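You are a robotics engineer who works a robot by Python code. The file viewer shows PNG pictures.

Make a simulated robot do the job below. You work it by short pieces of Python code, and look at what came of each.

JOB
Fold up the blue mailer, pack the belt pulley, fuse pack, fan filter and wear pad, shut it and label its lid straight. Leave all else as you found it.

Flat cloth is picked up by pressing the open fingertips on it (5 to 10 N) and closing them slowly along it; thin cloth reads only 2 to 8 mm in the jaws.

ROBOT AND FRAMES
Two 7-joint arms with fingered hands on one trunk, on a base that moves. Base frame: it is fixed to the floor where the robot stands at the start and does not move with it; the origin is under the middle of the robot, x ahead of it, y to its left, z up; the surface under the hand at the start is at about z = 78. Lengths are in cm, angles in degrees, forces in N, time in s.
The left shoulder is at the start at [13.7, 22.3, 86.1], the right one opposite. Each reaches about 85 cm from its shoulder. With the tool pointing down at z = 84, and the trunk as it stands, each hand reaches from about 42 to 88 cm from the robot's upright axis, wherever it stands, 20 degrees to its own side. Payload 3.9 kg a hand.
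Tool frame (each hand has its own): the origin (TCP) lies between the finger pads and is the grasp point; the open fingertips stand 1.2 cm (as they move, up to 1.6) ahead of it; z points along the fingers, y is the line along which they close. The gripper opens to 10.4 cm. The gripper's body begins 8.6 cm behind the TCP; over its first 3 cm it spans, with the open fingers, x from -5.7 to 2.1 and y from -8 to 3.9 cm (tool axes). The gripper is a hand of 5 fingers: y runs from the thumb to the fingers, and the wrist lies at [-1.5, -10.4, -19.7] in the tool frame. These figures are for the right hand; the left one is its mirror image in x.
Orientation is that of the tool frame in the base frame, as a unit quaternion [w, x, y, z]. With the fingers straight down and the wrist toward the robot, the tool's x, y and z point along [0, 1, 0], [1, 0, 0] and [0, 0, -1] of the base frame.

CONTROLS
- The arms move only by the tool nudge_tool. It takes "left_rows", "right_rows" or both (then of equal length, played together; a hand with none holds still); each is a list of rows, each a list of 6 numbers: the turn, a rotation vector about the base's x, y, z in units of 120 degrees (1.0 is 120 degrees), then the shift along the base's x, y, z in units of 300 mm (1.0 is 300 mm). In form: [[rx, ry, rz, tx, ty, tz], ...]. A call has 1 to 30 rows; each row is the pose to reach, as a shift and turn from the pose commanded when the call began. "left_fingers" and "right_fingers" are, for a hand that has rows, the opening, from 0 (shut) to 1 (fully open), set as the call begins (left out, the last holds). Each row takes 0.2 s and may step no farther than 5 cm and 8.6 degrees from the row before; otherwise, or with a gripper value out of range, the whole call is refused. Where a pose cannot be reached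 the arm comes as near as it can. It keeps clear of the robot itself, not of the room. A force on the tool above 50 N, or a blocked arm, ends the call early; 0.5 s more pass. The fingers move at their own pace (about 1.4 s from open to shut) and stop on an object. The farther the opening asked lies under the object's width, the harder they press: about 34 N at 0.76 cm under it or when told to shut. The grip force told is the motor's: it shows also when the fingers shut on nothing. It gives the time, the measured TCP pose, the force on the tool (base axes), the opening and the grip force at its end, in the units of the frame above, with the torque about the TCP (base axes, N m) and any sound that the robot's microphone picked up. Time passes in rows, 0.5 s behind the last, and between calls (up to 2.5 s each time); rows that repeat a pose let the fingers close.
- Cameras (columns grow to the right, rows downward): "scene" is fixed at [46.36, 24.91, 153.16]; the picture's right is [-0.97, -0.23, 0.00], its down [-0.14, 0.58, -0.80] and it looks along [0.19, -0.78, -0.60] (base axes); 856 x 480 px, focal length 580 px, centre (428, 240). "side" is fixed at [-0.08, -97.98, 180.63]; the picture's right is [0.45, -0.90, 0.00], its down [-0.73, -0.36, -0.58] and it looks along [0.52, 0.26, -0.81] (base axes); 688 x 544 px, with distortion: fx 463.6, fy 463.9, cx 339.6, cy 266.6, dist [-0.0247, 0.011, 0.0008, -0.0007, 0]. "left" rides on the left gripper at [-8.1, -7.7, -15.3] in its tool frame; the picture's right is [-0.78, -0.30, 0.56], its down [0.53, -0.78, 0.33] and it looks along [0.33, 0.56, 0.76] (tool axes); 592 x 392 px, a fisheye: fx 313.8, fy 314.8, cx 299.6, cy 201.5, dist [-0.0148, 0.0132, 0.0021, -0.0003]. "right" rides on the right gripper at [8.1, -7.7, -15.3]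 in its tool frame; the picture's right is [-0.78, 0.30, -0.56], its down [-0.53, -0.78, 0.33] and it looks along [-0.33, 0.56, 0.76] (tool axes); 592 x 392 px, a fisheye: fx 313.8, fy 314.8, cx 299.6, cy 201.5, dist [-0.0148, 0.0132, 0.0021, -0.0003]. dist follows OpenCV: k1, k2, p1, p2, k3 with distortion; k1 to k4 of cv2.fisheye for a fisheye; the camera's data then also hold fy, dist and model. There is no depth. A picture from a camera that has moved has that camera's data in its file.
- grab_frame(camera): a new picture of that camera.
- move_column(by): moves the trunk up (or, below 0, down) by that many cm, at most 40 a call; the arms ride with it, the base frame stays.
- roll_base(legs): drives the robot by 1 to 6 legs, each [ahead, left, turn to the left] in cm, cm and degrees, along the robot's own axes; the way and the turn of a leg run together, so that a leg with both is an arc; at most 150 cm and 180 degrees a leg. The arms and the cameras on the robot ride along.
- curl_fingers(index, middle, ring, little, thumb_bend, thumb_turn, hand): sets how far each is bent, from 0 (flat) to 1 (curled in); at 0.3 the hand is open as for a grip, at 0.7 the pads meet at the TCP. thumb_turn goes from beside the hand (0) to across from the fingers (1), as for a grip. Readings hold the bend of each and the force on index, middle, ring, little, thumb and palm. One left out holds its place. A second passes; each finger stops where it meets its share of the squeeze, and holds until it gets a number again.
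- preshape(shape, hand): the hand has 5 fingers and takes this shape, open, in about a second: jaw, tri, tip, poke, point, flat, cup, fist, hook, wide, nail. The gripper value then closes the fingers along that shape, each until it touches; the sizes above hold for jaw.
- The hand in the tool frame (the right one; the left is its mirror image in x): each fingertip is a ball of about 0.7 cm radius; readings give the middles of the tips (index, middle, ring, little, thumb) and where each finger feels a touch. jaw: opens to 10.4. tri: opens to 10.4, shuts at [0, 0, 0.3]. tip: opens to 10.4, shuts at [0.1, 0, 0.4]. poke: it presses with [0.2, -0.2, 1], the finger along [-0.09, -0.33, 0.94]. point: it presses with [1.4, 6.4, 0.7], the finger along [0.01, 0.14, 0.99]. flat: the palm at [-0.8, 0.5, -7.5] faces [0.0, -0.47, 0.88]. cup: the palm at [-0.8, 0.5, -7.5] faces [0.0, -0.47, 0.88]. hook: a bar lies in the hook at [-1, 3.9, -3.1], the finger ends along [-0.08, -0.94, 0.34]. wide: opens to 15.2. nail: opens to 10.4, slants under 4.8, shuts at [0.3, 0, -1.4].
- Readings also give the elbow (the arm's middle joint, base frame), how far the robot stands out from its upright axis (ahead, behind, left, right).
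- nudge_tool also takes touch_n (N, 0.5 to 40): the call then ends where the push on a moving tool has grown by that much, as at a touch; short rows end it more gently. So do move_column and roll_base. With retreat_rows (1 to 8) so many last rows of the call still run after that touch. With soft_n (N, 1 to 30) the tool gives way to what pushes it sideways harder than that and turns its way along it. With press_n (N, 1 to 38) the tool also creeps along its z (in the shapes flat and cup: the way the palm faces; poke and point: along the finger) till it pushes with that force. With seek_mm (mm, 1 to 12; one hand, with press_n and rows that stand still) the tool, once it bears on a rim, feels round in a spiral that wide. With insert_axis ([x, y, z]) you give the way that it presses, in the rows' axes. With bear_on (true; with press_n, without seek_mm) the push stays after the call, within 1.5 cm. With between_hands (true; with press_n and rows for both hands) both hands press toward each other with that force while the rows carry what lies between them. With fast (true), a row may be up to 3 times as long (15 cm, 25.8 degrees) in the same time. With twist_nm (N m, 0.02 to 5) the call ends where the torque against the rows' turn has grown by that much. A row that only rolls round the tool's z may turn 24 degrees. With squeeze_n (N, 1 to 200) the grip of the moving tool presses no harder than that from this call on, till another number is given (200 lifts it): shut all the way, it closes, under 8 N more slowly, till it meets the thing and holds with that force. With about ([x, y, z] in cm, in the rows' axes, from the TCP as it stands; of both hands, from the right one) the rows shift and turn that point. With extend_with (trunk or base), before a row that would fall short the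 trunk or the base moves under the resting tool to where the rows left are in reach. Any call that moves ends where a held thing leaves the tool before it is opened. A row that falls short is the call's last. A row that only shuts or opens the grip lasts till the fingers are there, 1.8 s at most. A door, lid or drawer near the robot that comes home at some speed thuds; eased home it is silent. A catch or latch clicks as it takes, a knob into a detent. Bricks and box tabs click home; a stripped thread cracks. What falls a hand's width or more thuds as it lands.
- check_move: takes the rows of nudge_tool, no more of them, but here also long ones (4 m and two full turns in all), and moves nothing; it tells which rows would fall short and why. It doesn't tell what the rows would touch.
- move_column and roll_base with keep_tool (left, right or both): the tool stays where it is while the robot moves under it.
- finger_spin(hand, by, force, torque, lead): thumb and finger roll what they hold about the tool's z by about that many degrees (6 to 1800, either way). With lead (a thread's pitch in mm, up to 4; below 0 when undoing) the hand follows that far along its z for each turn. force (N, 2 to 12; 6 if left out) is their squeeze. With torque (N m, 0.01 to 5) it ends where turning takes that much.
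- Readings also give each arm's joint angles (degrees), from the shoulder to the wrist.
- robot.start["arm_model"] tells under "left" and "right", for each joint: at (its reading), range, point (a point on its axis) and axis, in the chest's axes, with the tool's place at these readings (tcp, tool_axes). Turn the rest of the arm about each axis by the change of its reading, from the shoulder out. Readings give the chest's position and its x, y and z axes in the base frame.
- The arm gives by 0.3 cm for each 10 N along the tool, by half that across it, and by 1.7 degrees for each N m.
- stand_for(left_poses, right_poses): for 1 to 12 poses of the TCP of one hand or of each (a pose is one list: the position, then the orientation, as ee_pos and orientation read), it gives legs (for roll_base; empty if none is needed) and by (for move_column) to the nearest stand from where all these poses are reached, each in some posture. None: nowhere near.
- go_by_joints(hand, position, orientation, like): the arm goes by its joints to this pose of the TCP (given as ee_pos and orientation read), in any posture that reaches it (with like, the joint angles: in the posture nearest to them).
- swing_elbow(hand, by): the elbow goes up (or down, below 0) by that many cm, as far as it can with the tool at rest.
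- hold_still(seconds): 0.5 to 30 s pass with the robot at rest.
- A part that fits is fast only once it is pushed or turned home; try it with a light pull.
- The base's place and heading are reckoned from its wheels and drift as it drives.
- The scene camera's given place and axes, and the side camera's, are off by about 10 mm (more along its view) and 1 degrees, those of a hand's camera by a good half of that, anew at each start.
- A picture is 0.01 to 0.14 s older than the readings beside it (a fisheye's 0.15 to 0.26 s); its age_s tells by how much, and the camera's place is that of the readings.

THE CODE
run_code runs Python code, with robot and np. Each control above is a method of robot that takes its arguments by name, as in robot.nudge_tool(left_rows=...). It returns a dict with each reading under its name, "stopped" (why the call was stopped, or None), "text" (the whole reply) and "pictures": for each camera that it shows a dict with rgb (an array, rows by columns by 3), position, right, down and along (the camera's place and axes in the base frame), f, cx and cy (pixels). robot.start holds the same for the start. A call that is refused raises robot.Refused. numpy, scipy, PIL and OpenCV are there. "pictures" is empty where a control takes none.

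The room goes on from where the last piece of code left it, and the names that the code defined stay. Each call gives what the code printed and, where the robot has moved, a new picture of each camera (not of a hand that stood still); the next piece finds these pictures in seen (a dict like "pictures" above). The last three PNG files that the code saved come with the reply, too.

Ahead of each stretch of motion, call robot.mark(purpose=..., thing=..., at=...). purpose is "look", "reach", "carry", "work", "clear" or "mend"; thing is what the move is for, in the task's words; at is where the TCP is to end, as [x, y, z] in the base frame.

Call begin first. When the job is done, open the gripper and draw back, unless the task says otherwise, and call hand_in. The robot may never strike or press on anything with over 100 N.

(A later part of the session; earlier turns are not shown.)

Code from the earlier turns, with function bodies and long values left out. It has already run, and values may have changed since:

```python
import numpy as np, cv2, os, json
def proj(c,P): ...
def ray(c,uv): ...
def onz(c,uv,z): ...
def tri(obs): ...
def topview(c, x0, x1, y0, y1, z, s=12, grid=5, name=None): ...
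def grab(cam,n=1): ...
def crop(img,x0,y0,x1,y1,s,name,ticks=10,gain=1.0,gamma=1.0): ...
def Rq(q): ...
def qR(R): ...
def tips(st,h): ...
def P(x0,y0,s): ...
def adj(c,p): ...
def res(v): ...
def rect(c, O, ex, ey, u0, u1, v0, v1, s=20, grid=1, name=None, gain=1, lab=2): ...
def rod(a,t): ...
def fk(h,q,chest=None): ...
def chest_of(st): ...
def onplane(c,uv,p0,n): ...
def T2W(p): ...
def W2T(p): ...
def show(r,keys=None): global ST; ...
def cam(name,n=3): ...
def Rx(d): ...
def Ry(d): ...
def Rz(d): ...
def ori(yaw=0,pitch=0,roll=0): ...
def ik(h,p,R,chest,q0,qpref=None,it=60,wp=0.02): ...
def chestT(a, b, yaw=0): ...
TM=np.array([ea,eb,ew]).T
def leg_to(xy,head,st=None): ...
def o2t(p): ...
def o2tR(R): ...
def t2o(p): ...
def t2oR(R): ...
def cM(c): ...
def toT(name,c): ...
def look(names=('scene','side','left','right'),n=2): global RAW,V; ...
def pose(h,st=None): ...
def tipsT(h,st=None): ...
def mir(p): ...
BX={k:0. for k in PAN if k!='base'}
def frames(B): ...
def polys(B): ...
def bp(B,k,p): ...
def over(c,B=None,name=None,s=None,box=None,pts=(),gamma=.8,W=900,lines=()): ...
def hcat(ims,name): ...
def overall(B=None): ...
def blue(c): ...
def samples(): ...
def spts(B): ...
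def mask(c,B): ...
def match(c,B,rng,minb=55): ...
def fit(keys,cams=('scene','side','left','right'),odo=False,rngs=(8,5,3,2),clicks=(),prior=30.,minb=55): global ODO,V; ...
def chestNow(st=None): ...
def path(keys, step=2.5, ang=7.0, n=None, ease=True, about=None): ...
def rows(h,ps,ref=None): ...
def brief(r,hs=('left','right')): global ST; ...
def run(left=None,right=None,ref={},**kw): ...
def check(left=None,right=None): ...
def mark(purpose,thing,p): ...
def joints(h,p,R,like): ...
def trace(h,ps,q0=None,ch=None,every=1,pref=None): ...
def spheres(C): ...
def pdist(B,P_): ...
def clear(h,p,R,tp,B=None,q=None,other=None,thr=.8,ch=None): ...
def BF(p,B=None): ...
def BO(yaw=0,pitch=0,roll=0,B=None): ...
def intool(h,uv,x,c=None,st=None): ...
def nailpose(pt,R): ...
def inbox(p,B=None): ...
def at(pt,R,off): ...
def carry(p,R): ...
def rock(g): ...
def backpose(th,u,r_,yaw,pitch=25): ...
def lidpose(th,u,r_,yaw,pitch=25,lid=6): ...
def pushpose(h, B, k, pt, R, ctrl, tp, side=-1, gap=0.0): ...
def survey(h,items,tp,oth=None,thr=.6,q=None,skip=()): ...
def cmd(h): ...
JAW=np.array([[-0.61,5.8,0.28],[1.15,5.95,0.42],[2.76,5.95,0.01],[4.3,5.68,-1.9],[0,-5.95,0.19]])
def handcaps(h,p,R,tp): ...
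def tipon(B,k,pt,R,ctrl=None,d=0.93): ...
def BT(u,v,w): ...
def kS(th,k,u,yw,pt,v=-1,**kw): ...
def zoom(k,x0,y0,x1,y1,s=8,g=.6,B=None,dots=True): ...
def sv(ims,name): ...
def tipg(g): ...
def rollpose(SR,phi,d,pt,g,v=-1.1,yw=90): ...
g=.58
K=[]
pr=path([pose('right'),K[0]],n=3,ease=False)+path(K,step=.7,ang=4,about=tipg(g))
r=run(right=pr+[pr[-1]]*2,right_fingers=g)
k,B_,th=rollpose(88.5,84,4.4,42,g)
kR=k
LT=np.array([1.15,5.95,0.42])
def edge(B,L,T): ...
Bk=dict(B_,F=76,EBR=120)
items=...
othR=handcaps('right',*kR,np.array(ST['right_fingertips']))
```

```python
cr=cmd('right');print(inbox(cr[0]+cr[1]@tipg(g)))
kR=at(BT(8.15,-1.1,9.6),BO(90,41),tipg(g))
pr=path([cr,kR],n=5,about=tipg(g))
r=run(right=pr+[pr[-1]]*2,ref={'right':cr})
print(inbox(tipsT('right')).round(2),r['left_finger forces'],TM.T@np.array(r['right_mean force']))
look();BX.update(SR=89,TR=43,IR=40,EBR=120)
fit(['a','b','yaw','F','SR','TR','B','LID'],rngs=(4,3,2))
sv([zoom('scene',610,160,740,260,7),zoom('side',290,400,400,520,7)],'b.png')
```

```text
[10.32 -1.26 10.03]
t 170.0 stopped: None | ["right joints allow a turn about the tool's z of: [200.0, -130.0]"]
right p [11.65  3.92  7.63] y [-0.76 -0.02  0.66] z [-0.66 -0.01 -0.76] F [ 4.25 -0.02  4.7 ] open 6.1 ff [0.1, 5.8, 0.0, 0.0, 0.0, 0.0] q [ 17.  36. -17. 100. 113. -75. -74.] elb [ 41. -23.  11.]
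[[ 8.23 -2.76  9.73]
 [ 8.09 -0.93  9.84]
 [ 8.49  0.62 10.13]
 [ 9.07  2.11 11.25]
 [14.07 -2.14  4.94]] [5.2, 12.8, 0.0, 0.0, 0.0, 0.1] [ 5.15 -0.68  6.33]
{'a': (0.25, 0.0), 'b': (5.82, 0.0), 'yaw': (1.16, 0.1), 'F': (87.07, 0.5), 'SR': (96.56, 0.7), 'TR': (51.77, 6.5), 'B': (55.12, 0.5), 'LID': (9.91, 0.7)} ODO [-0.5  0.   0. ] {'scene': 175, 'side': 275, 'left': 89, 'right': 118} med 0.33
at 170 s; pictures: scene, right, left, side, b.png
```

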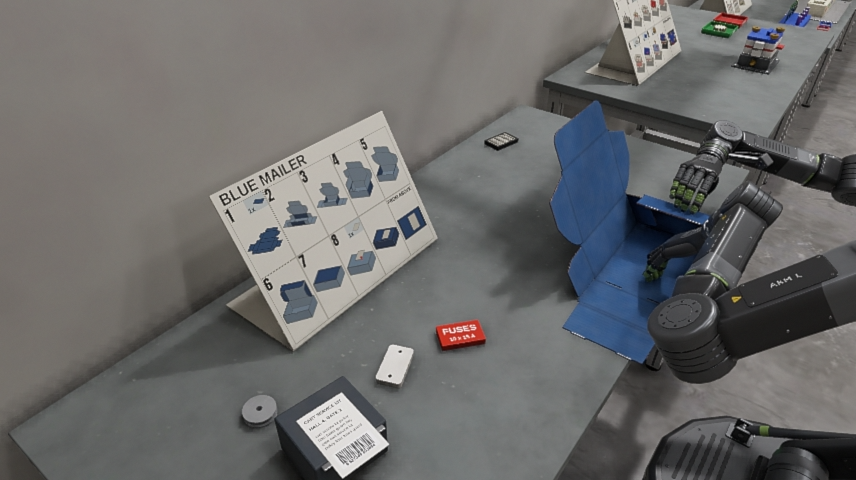

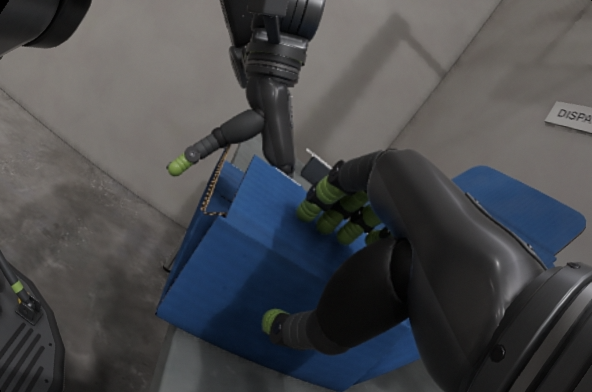

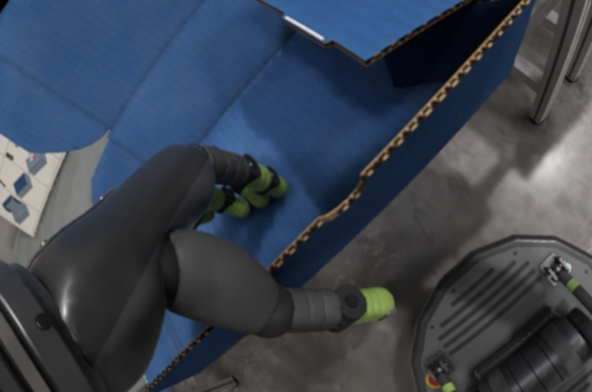

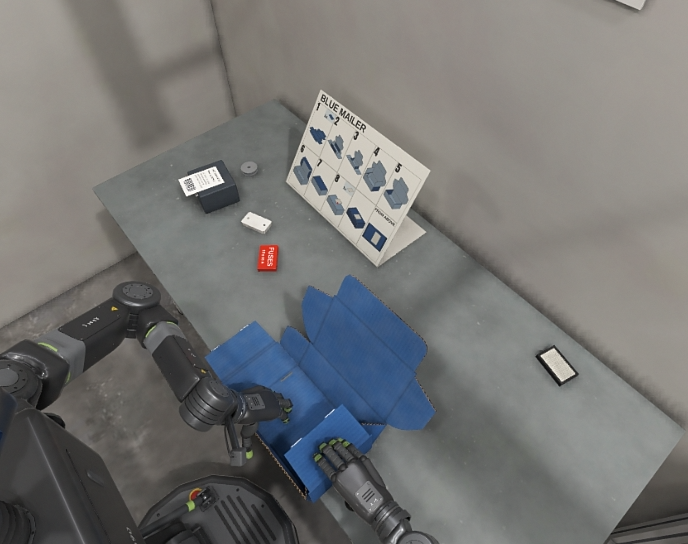

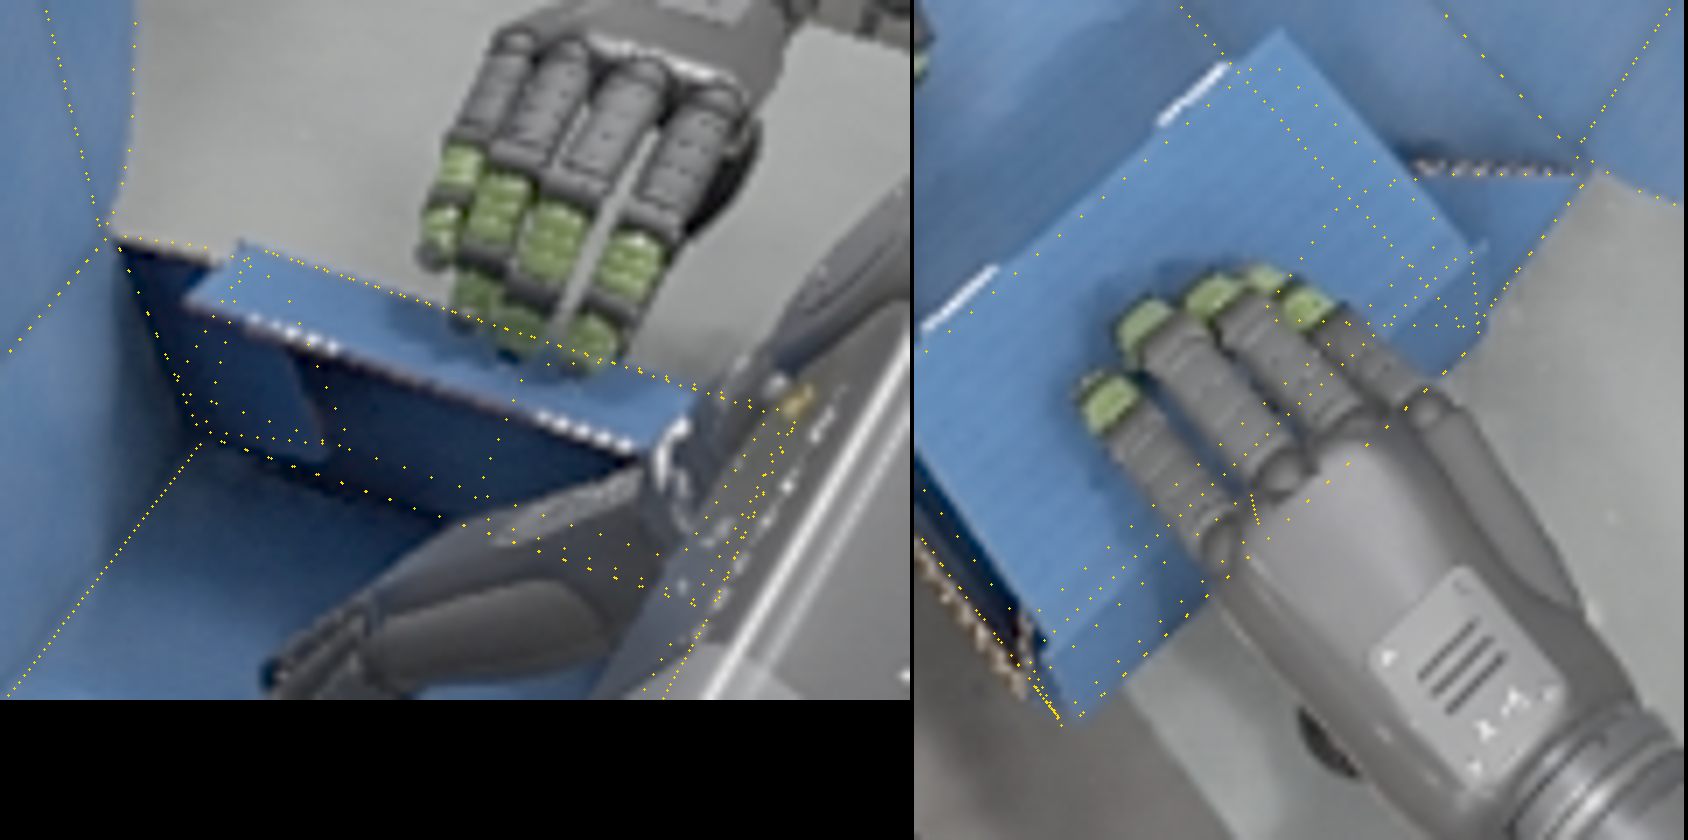

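```python
BX.update(SR=92,TR=42,IR=38,EBR=123,F=85,B=55,LID=10)
print(edge(55,10,-1))
cl=cmd('left')
keys=[cl,(BT(-5.4,-7.1,5),BO(-12,-11)),(BT(-5.4,-7.0,11),BO(-12,-10)),(BT(-2.5,1.5,24),BO(-11,-4)),at(BT(1.3,19.5,30.3),BO(-8,0),LT),at(BT(2,24.4,28.6),BO(-6,0),LT),at(BT(2,23.8,25.0),BO(-6,0),LT)]
p1=path(keys,step=3.4,ang=5,about=LT)
keys2=[keys[-1]]+[tipon(dict(BX,B=a[0],LID=a[1],TK=a[2]),'TK',(2,35.6),BO(-5,0),LT,d=1.5) for a in [(61,15,1),(68,20,2),(74,23,3)]]
p2=path(keys2,step=2.2,ang=5,about=LT);print(len(p1),len(p2))
mark('work','back wall of the blue mailer (pulled upright by the lid)',p2[-1][0])
r=run(left=p1+p2+[p2[-1]],ref={'left':cl},left_fingers=1.0)
print(inbox(tipsT('left')).round(2),inbox(tipsT('right')).round(2),r['right_finger forces'],TM.T@np.array(r['right_wrist_force']))
look();BX.update(B=73,LID=22,TK=3,EBR=95,F=78);overall()
```

```text
[ 3.   22.31 27.33]
16 8
t 175.8 stopped: None | ["left joints allow a turn about the tool's z of: [210.0, -120.0]"]
left p [ 2.99  9.09 28.11] y [ 0.07  1.   -0.04] z [-0.   -0.04 -1.  ] F [0.46 0.2  0.2 ] open 9.68 ff [0.1, 0.0, 0.1, 0.1, 0.0, 0.0] q [ 102.   15.  -77.  110.   68. -101.   86.] elb [-29.   1.  42.]
[[ 4.01  8.96 27.7 ]
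 [ 2.18  9.16 27.56]
 [ 0.56  9.35 27.89]
 [-1.    9.32 29.81]
 [ 2.27 -2.78 28.25]] [[ 8.19 -2.57  9.67]
 [ 8.27 -0.87  9.67]
 [ 8.44  0.81 10.05]
 [ 9.01  2.3  11.17]
 [14.04 -1.96  4.89]] [0.1, 3.6, 0.0, 0.1, 0.1, 0.0] [ 0.64 -0.48  4.  ]
at 179 s; pictures: scene, left, side, a.png, b.png
```

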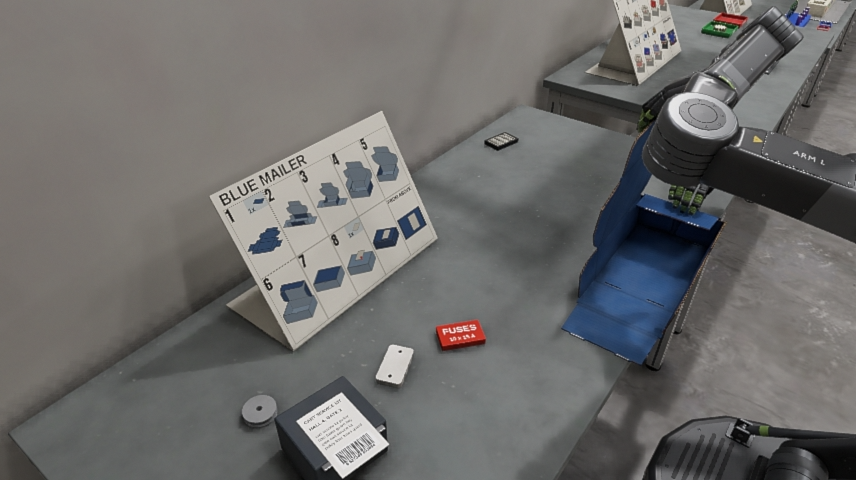

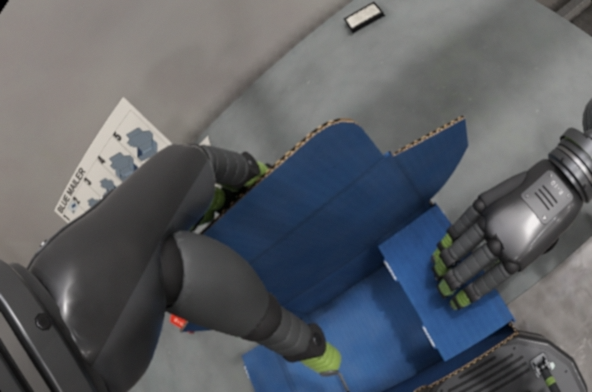

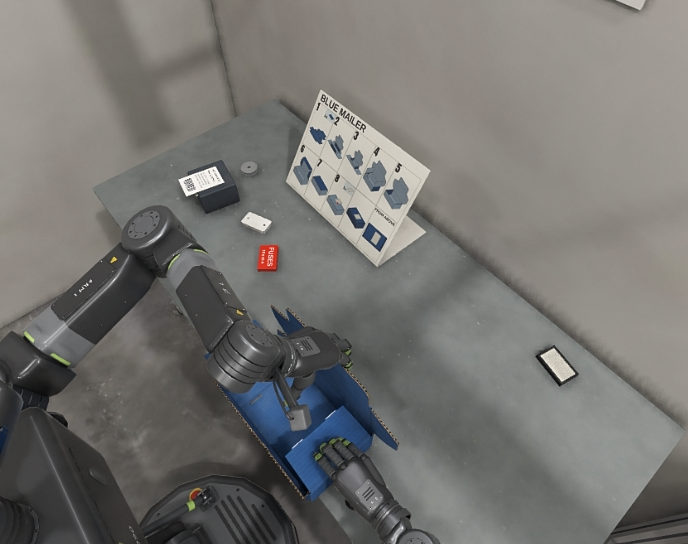

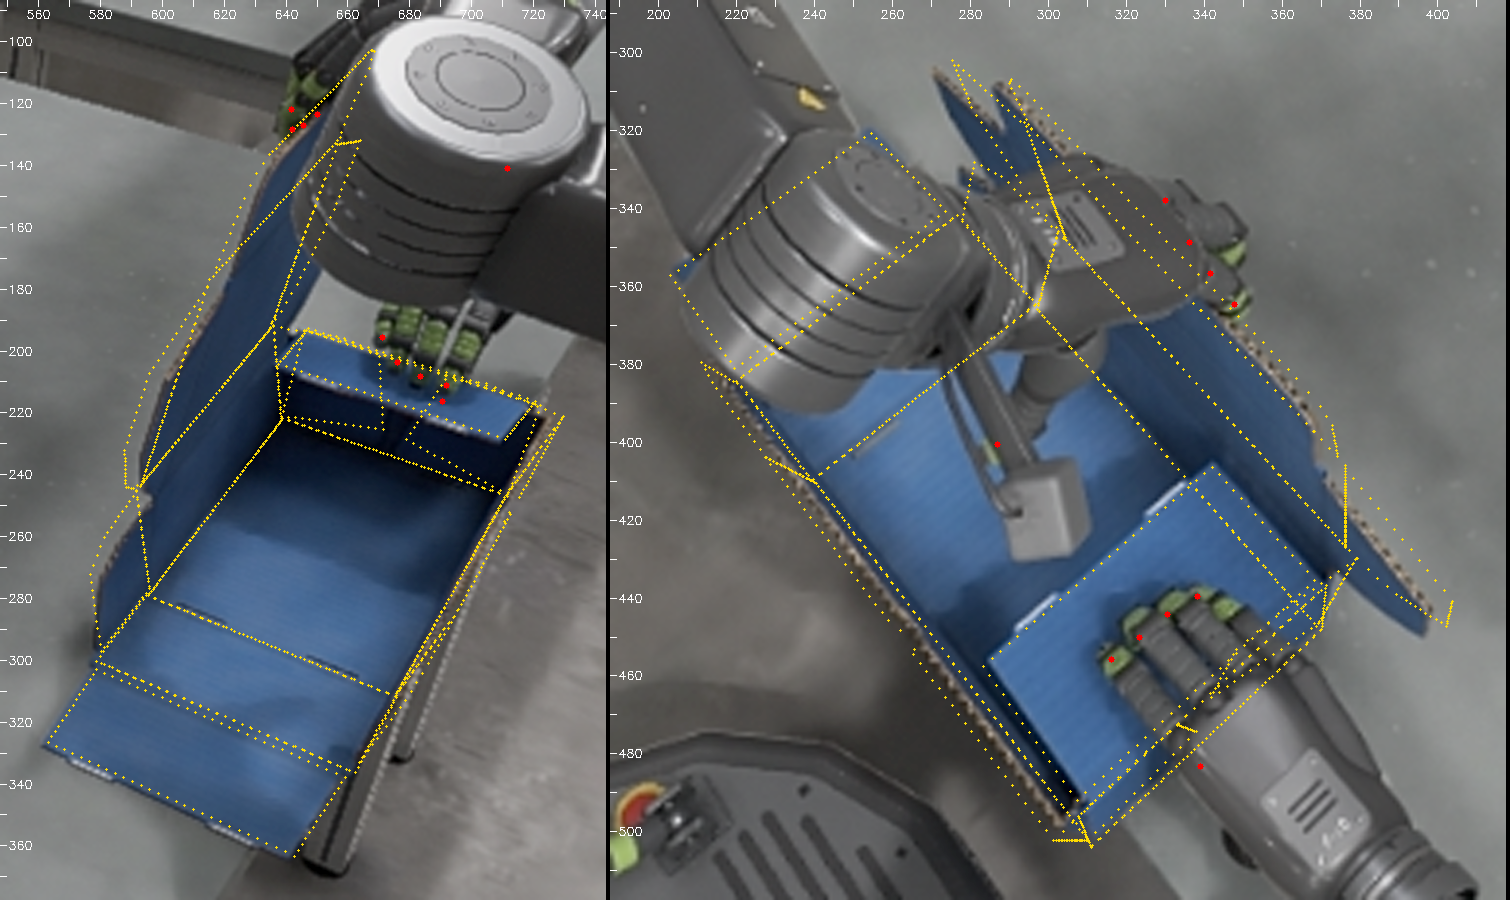

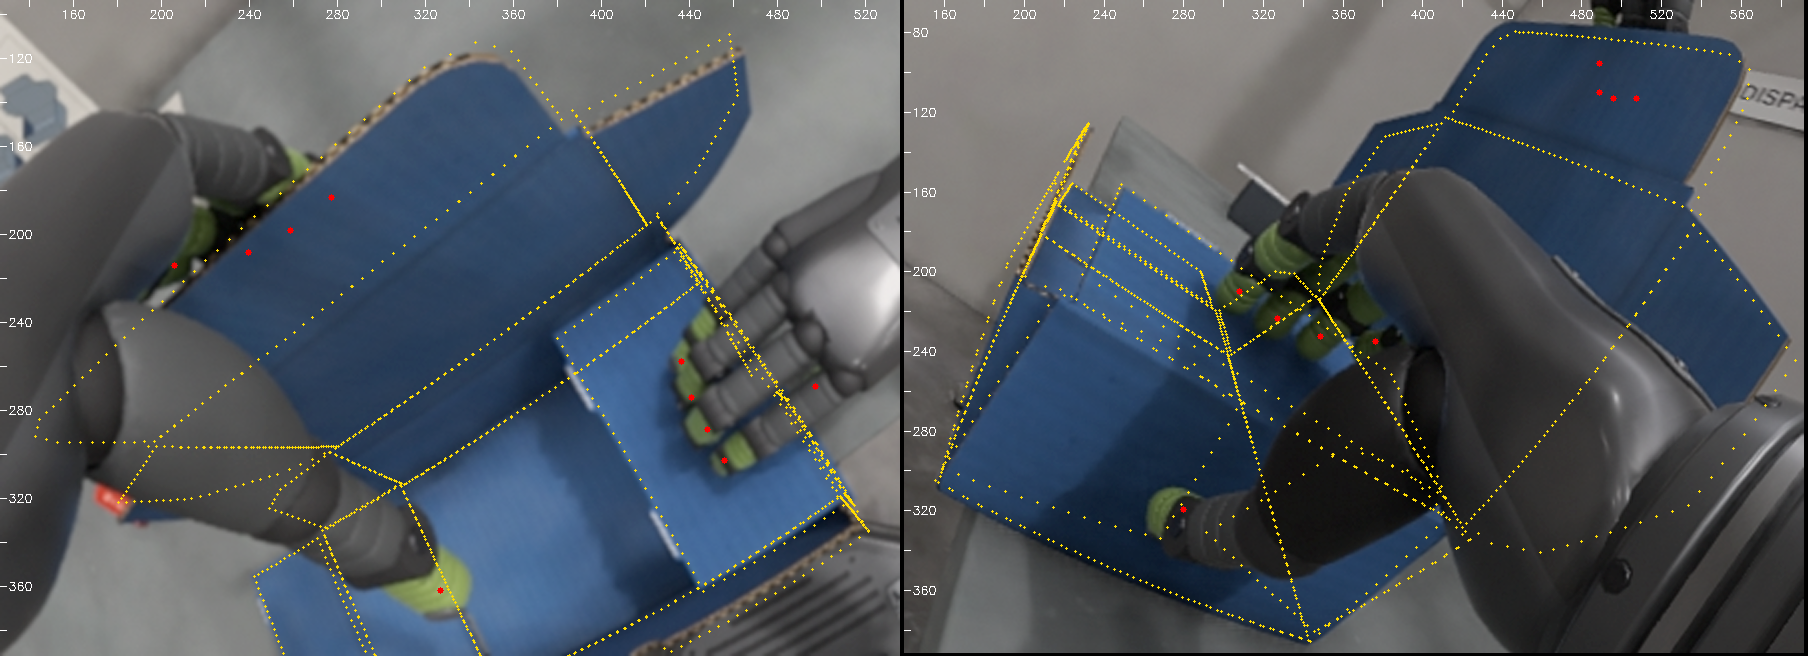

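```python
BX.update(B=83,LID=11,TK=1,F=83)
fit(['a','b','yaw','F','B','LID','TK'],rngs=(6,4,3,2))
sv([zoom('scene',590,160,740,280,6,g=.45),zoom('left',330,160,560,392,4,g=.5)],'a.png')
print(edge(BX['B'],BX['LID'],BX['TK']))
```

```text
{'a': (0.07, 0.0), 'b': (6.02, 0.0), 'yaw': (1.33, 0.1), 'F': (83.0, 0.3), 'B': (83.87, 0.4), 'LID': (11.22, 0.6), 'TK': (-0.65, 0.8)} ODO [-0.5  0.   0. ] {'scene': 313, 'side': 185, 'left': 105, 'right': 146} med 0.45
[ 3.    6.88 30.82]
at 179 s; pictures: a.png
```

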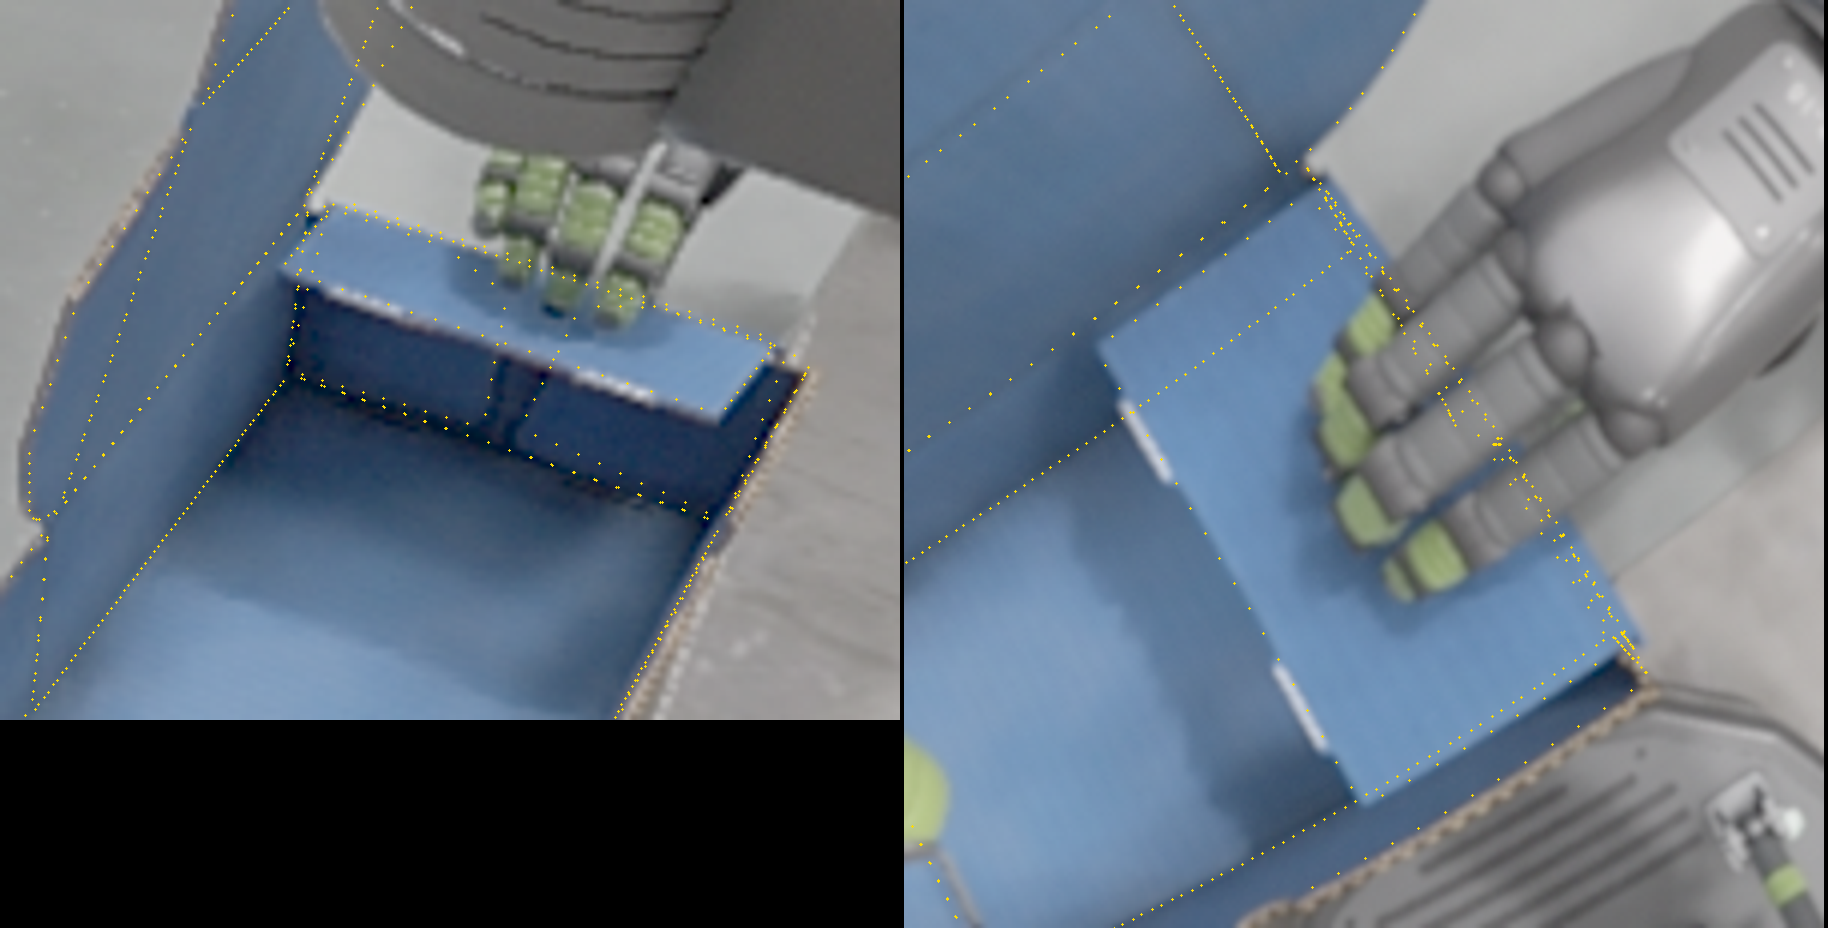

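```python
def cage(th,d,wt,v=-1.1):
    B_=dict(BX,SR=90,TR=(th-90)/2,IR=(th-90)/2);f=inbox(bp(B_,'IR',(21.1+d,v,-.85)));t=np.array([13.5,wt])
    dd=np.array([t[0]-f[0],f[2]-t[1]]);D=np.linalg.norm(dd);pt=np.degrees(np.arctan2(dd[1],dd[0]));gg=(D-1.5)/10.4
    return f,pt,gg
for a in [(190,4.2,5.5),(205,4.3,5.0),(218,4.3,4.6),(235,4.2,4.2),(246,4.1,4.1),(258,4,4.0)]: print(a,cage(*a))
g1=.43;cr=cmd('right');pl0=pose('left')
keys=[cr,at(BT(7.8,-1.1,8.3),BO(90,31),tipg(g1)),at(BT(7.85,-1.1,7.1),BO(90,23),tipg(g1)),at(BT(8.0,-1.1,6.15),BO(90,17),tipg(g1))]
pr=path(keys,n=6,about=tipg(g1));pl=path([pl0,(pl0[0]+np.array([0,-2.3,-.1]),pl0[1])],n=4)
mark('work','right side wall of the blue mailer (inner wall rolled in)',BT(12.2,-2.2,4.3))
r=run(left=pl,right=pr+[pr[-1]],ref={'right':cr},right_fingers=g1)
print(inbox(tipsT('right')).round(2),r['right_finger forces'],r.get('right_touch'))
look();BX.update(SR=90,TR=65,IR=62,B=88,EBR=90,EFR=90)
fit(['a','b','yaw','F','B','LID'],rngs=(4,3,2));overall()
```

```text
(190, 4.2, 5.5) (array([ 7.73, -1.1 ,  8.56]), np.float64(27.92050824898667), np.float64(0.4836678985262338))
(205, 4.3, 5.0) (array([ 7.7 , -1.1 ,  7.33]), np.float64(21.89102326089068), np.float64(0.45645940115045763))
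(218, 4.3, 4.6) (array([ 8.01, -1.1 ,  6.33]), np.float64(17.481452122521937), np.float64(0.40930733717574297))
(235, 4.2, 4.2) (array([ 8.78, -1.1 ,  5.26]), np.float64(12.621971179475855), np.float64(0.3211410589973298))
(246, 4.1, 4.1) (array([ 9.42, -1.1 ,  4.75]), np.float64(8.995938388392043), np.float64(0.25284942876851907))
(258, 4, 4.0) (array([10.19, -1.1 ,  4.34]), np.float64(5.819953124273523), np.float64(0.17561380205636254))
t 184.2 stopped: None | ["left joints allow a turn about the tool's z of: [230.0, -120.0]", "right joints allow a turn about the tool's z of: [120.0, -150.0]"]
left p [ 2.95  6.65 27.98] y [ 0.07  1.   -0.04] z [ 0.   -0.04 -1.  ] F [-0.29 -0.34  0.4 ] open 9.97 ff [0.2, 0.0, 0.0, 0.0, 0.0, 0.0] q [ 104.   16.  -79.  114.   70. -100.   91.] elb [-29.   1.  44.]
right p [11.04  4.19  5.66] y [-0.96 -0.02  0.29] z [-0.29 -0.01 -0.96] F [-1.27 -0.33  3.5 ] open 4.46 ff [1.8, 1.9, 0.1, 0.0, 0.1, 0.2] q [ 28.  40. -30. 108.  92. -74. -56.] elb [ 43. -19.  14.]
[[ 8.06 -2.63  6.09]
 [ 8.08 -0.96  6.14]
 [ 8.06  0.72  6.57]
 [ 8.24  2.26  7.72]
 [13.71 -2.11  4.61]] [1.8, 1.9, 0.1, 0.0, 0.1, 0.2] [[0.68, 2.43, 0.7], [-1.18, 2.5, 0.85], None, None, None]
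{'a': (-0.43, 0.0), 'b': (6.18, 0.0), 'yaw': (1.34, 0.1), 'F': (83.37, 0.3), 'B': (87.79, 0.4), 'LID': (13.42, 0.5)} ODO [-0.5  0.   0. ] {'scene': 304, 'side': 184, 'left': 104, 'right': 187} med 0.49
at 184 s; pictures: scene, right, left, side, a.png, b.png
```

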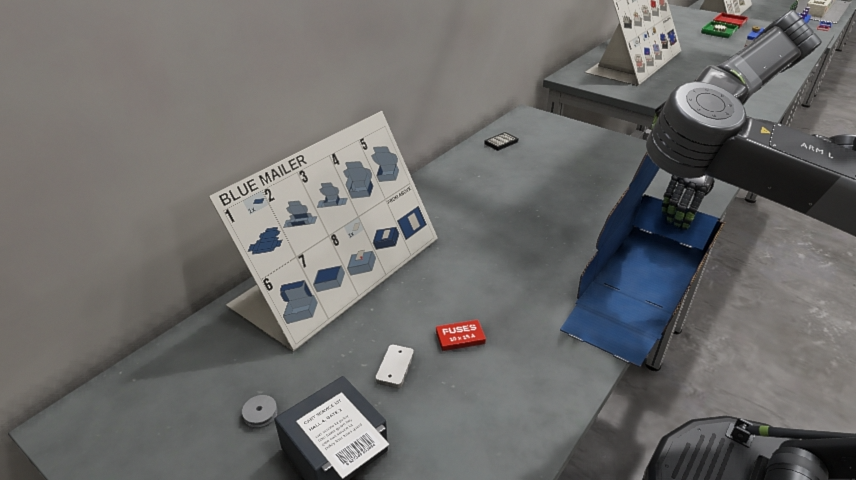

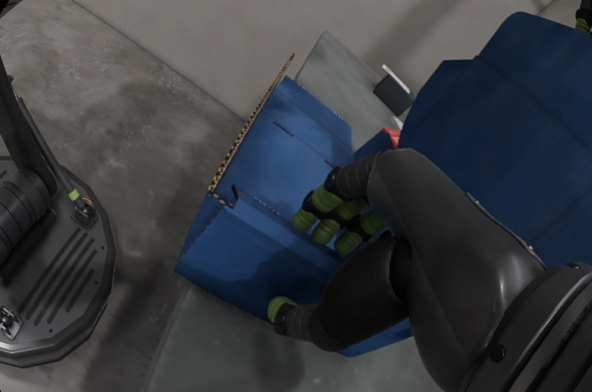

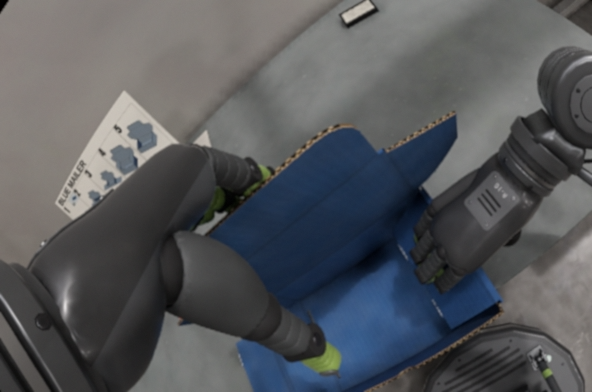

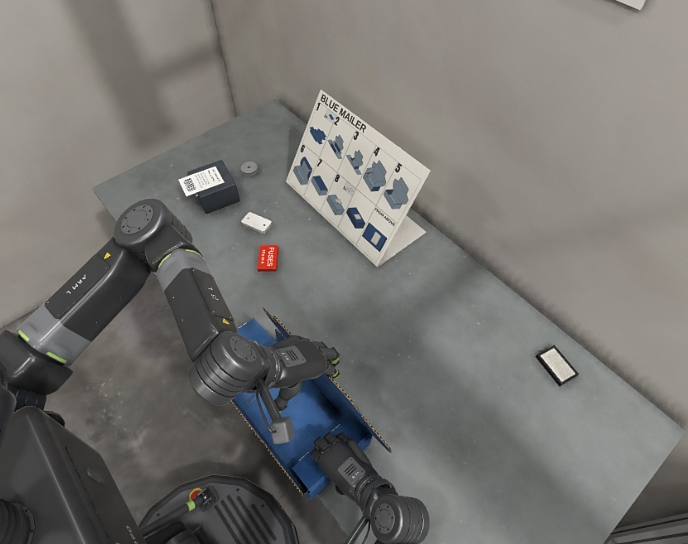

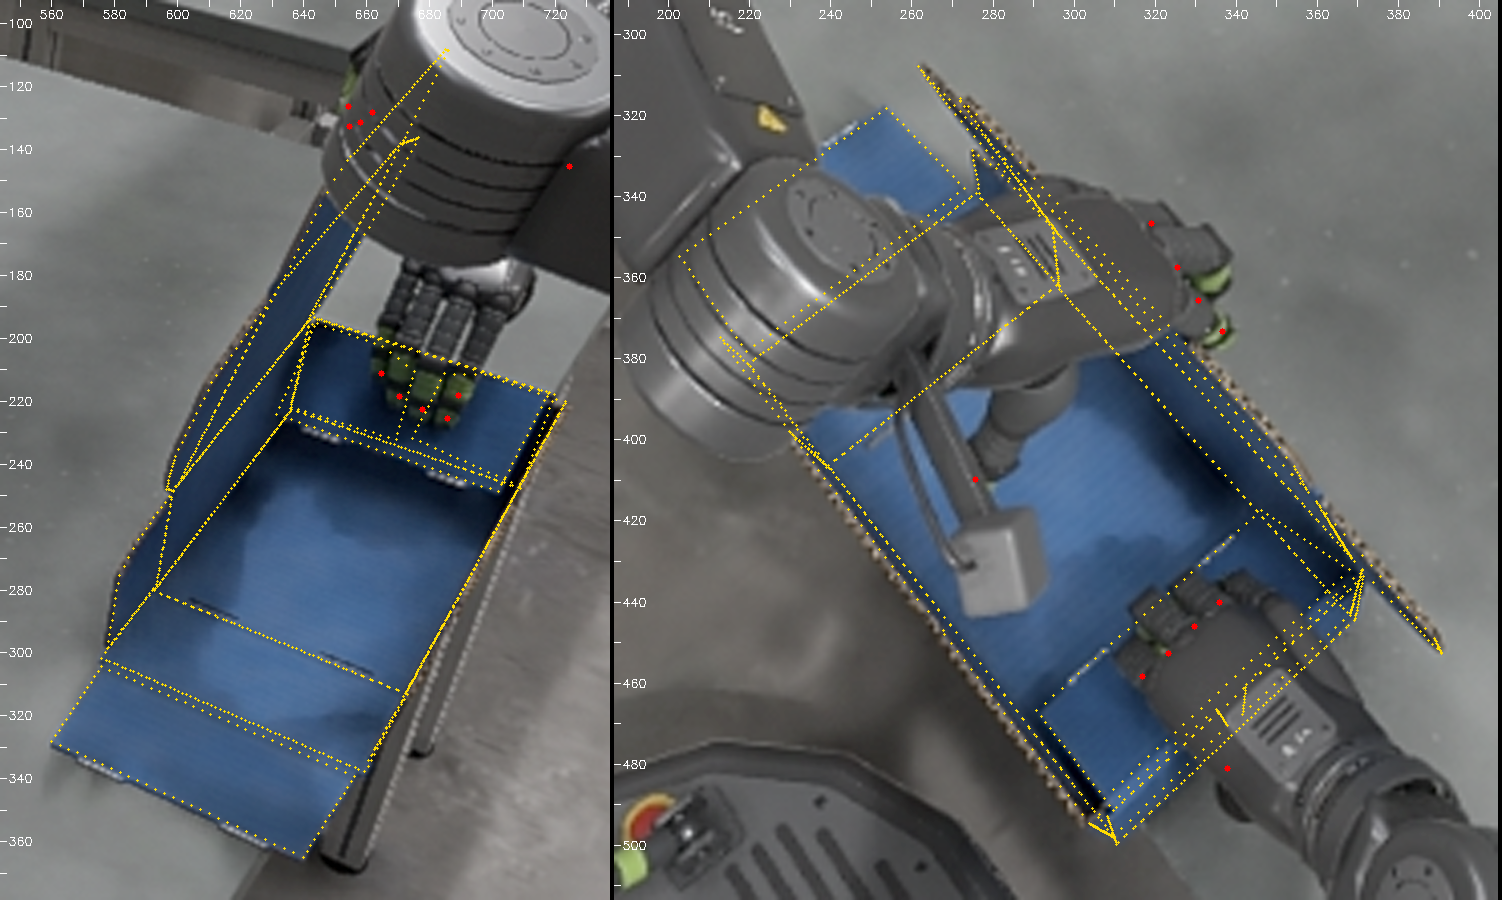

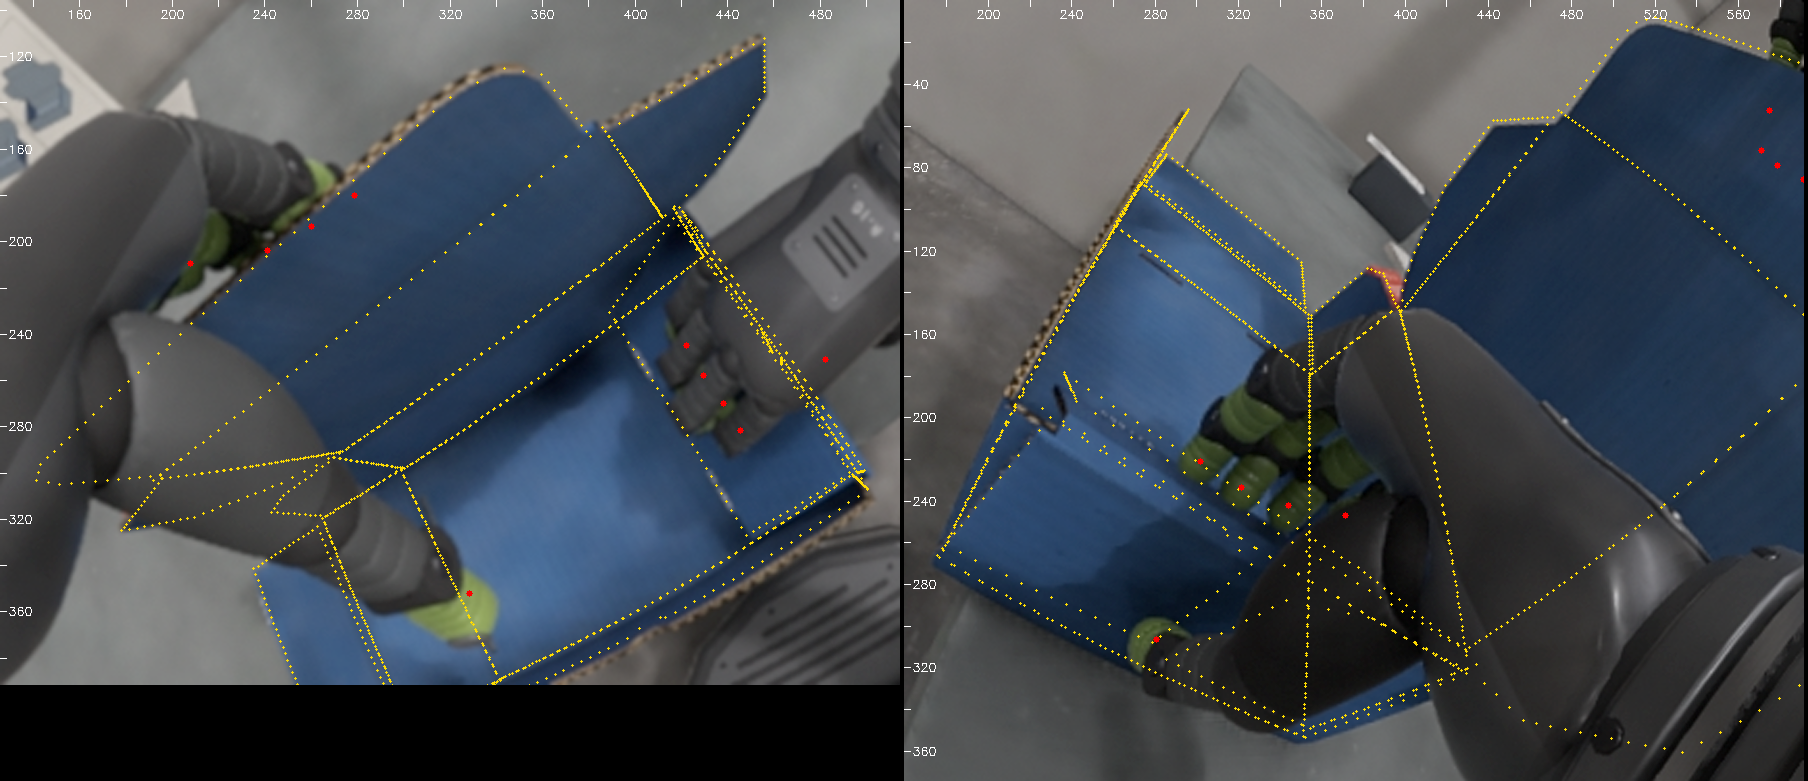

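```python
g2=.23;cr=cmd('right')
k2=at(BT(9.7,-1.1,4.5),BO(90,6),tipg(g2))
pr=path([cr,k2],n=4,about=tipg(g2))
r=run(right=pr,ref={'right':cr},right_fingers=g2)
print(inbox(tipsT('right')).round(2))
if not r['stopped']:
    cr=cmd('right');k3=(BT(12.15,-2.2,4.3),BO(90,0))
    r=run(right=path([cr,k3],n=3)+[k3]*3,ref={'right':cr},right_fingers=0.0,squeeze_n=22)
    print(inbox(tipsT('right')).round(2),r['right_finger forces'],r.get('right_touch'),r['right_finger_force']);print([k for k in r if 'sound' in k.lower()])
look();BX.update(SR=90,TR=90,IR=90)
fit(['a','b','yaw','F','B','LID'],rngs=(4,3,2));overall()
```

```text
t 185.6 stopped: None | ["right joints allow a turn about the tool's z of: [130.0, -110.0]"]
right p [11.07  4.24  5.01] y [-0.99 -0.02  0.11] z [-0.11  0.   -0.99] F [-3.79 -0.54  9.1 ] open 3.33 ff [4.3, 3.9, 0.2, 0.0, 1.6, 0.0] q [ 34.  39. -36. 110.  83. -78. -47.] elb [ 42. -17.  15.]
[[ 9.01 -2.81  4.88]
 [ 8.97 -1.1   4.95]
 [ 9.04  0.64  5.28]
 [ 9.31  2.03  6.49]
 [13.52 -2.24  4.56]]
t 187.1 stopped: None | ["right joints allow a turn about the tool's z of: [110.0, -100.0]"]
right p [11.44  4.59  4.69] y [-1.   -0.03 -0.  ] z [ 0. -0. -1.] F [-2.98 -1.17  8.  ] open 3.35 ff [4.0, 3.9, 0.6, 0.1, 1.3, 0.0] q [ 37.  38. -40. 110.  78. -82. -43.] elb [ 42. -15.  16.]
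[[ 9.42 -2.48  4.28]
 [ 9.37 -0.77  4.33]
 [ 9.49  0.89  4.61]
 [ 9.51  2.38  5.89]
 [13.93 -1.91  4.44]] [4.0, 3.9, 0.6, 0.1, 1.3, 0.0] [[0.56, 1.96, 0.56], [-1.28, 2.08, 0.87], [-2.78, 1.87, 0.27], None, [0.1, -1.34, 0.17]] 4.8
[]
{'a': (0.05, 0.0), 'b': (6.17, 0.0), 'yaw': (1.71, 0.1), 'F': (84.25, 0.2), 'B': (87.55, 0.4), 'LID': (13.92, 0.5)} ODO [-0.5  0.   0. ] {'scene': 306, 'side': 223, 'left': 99, 'right': 187} med 0.45
at 187 s; pictures: scene, right, side, a.png, b.png
```

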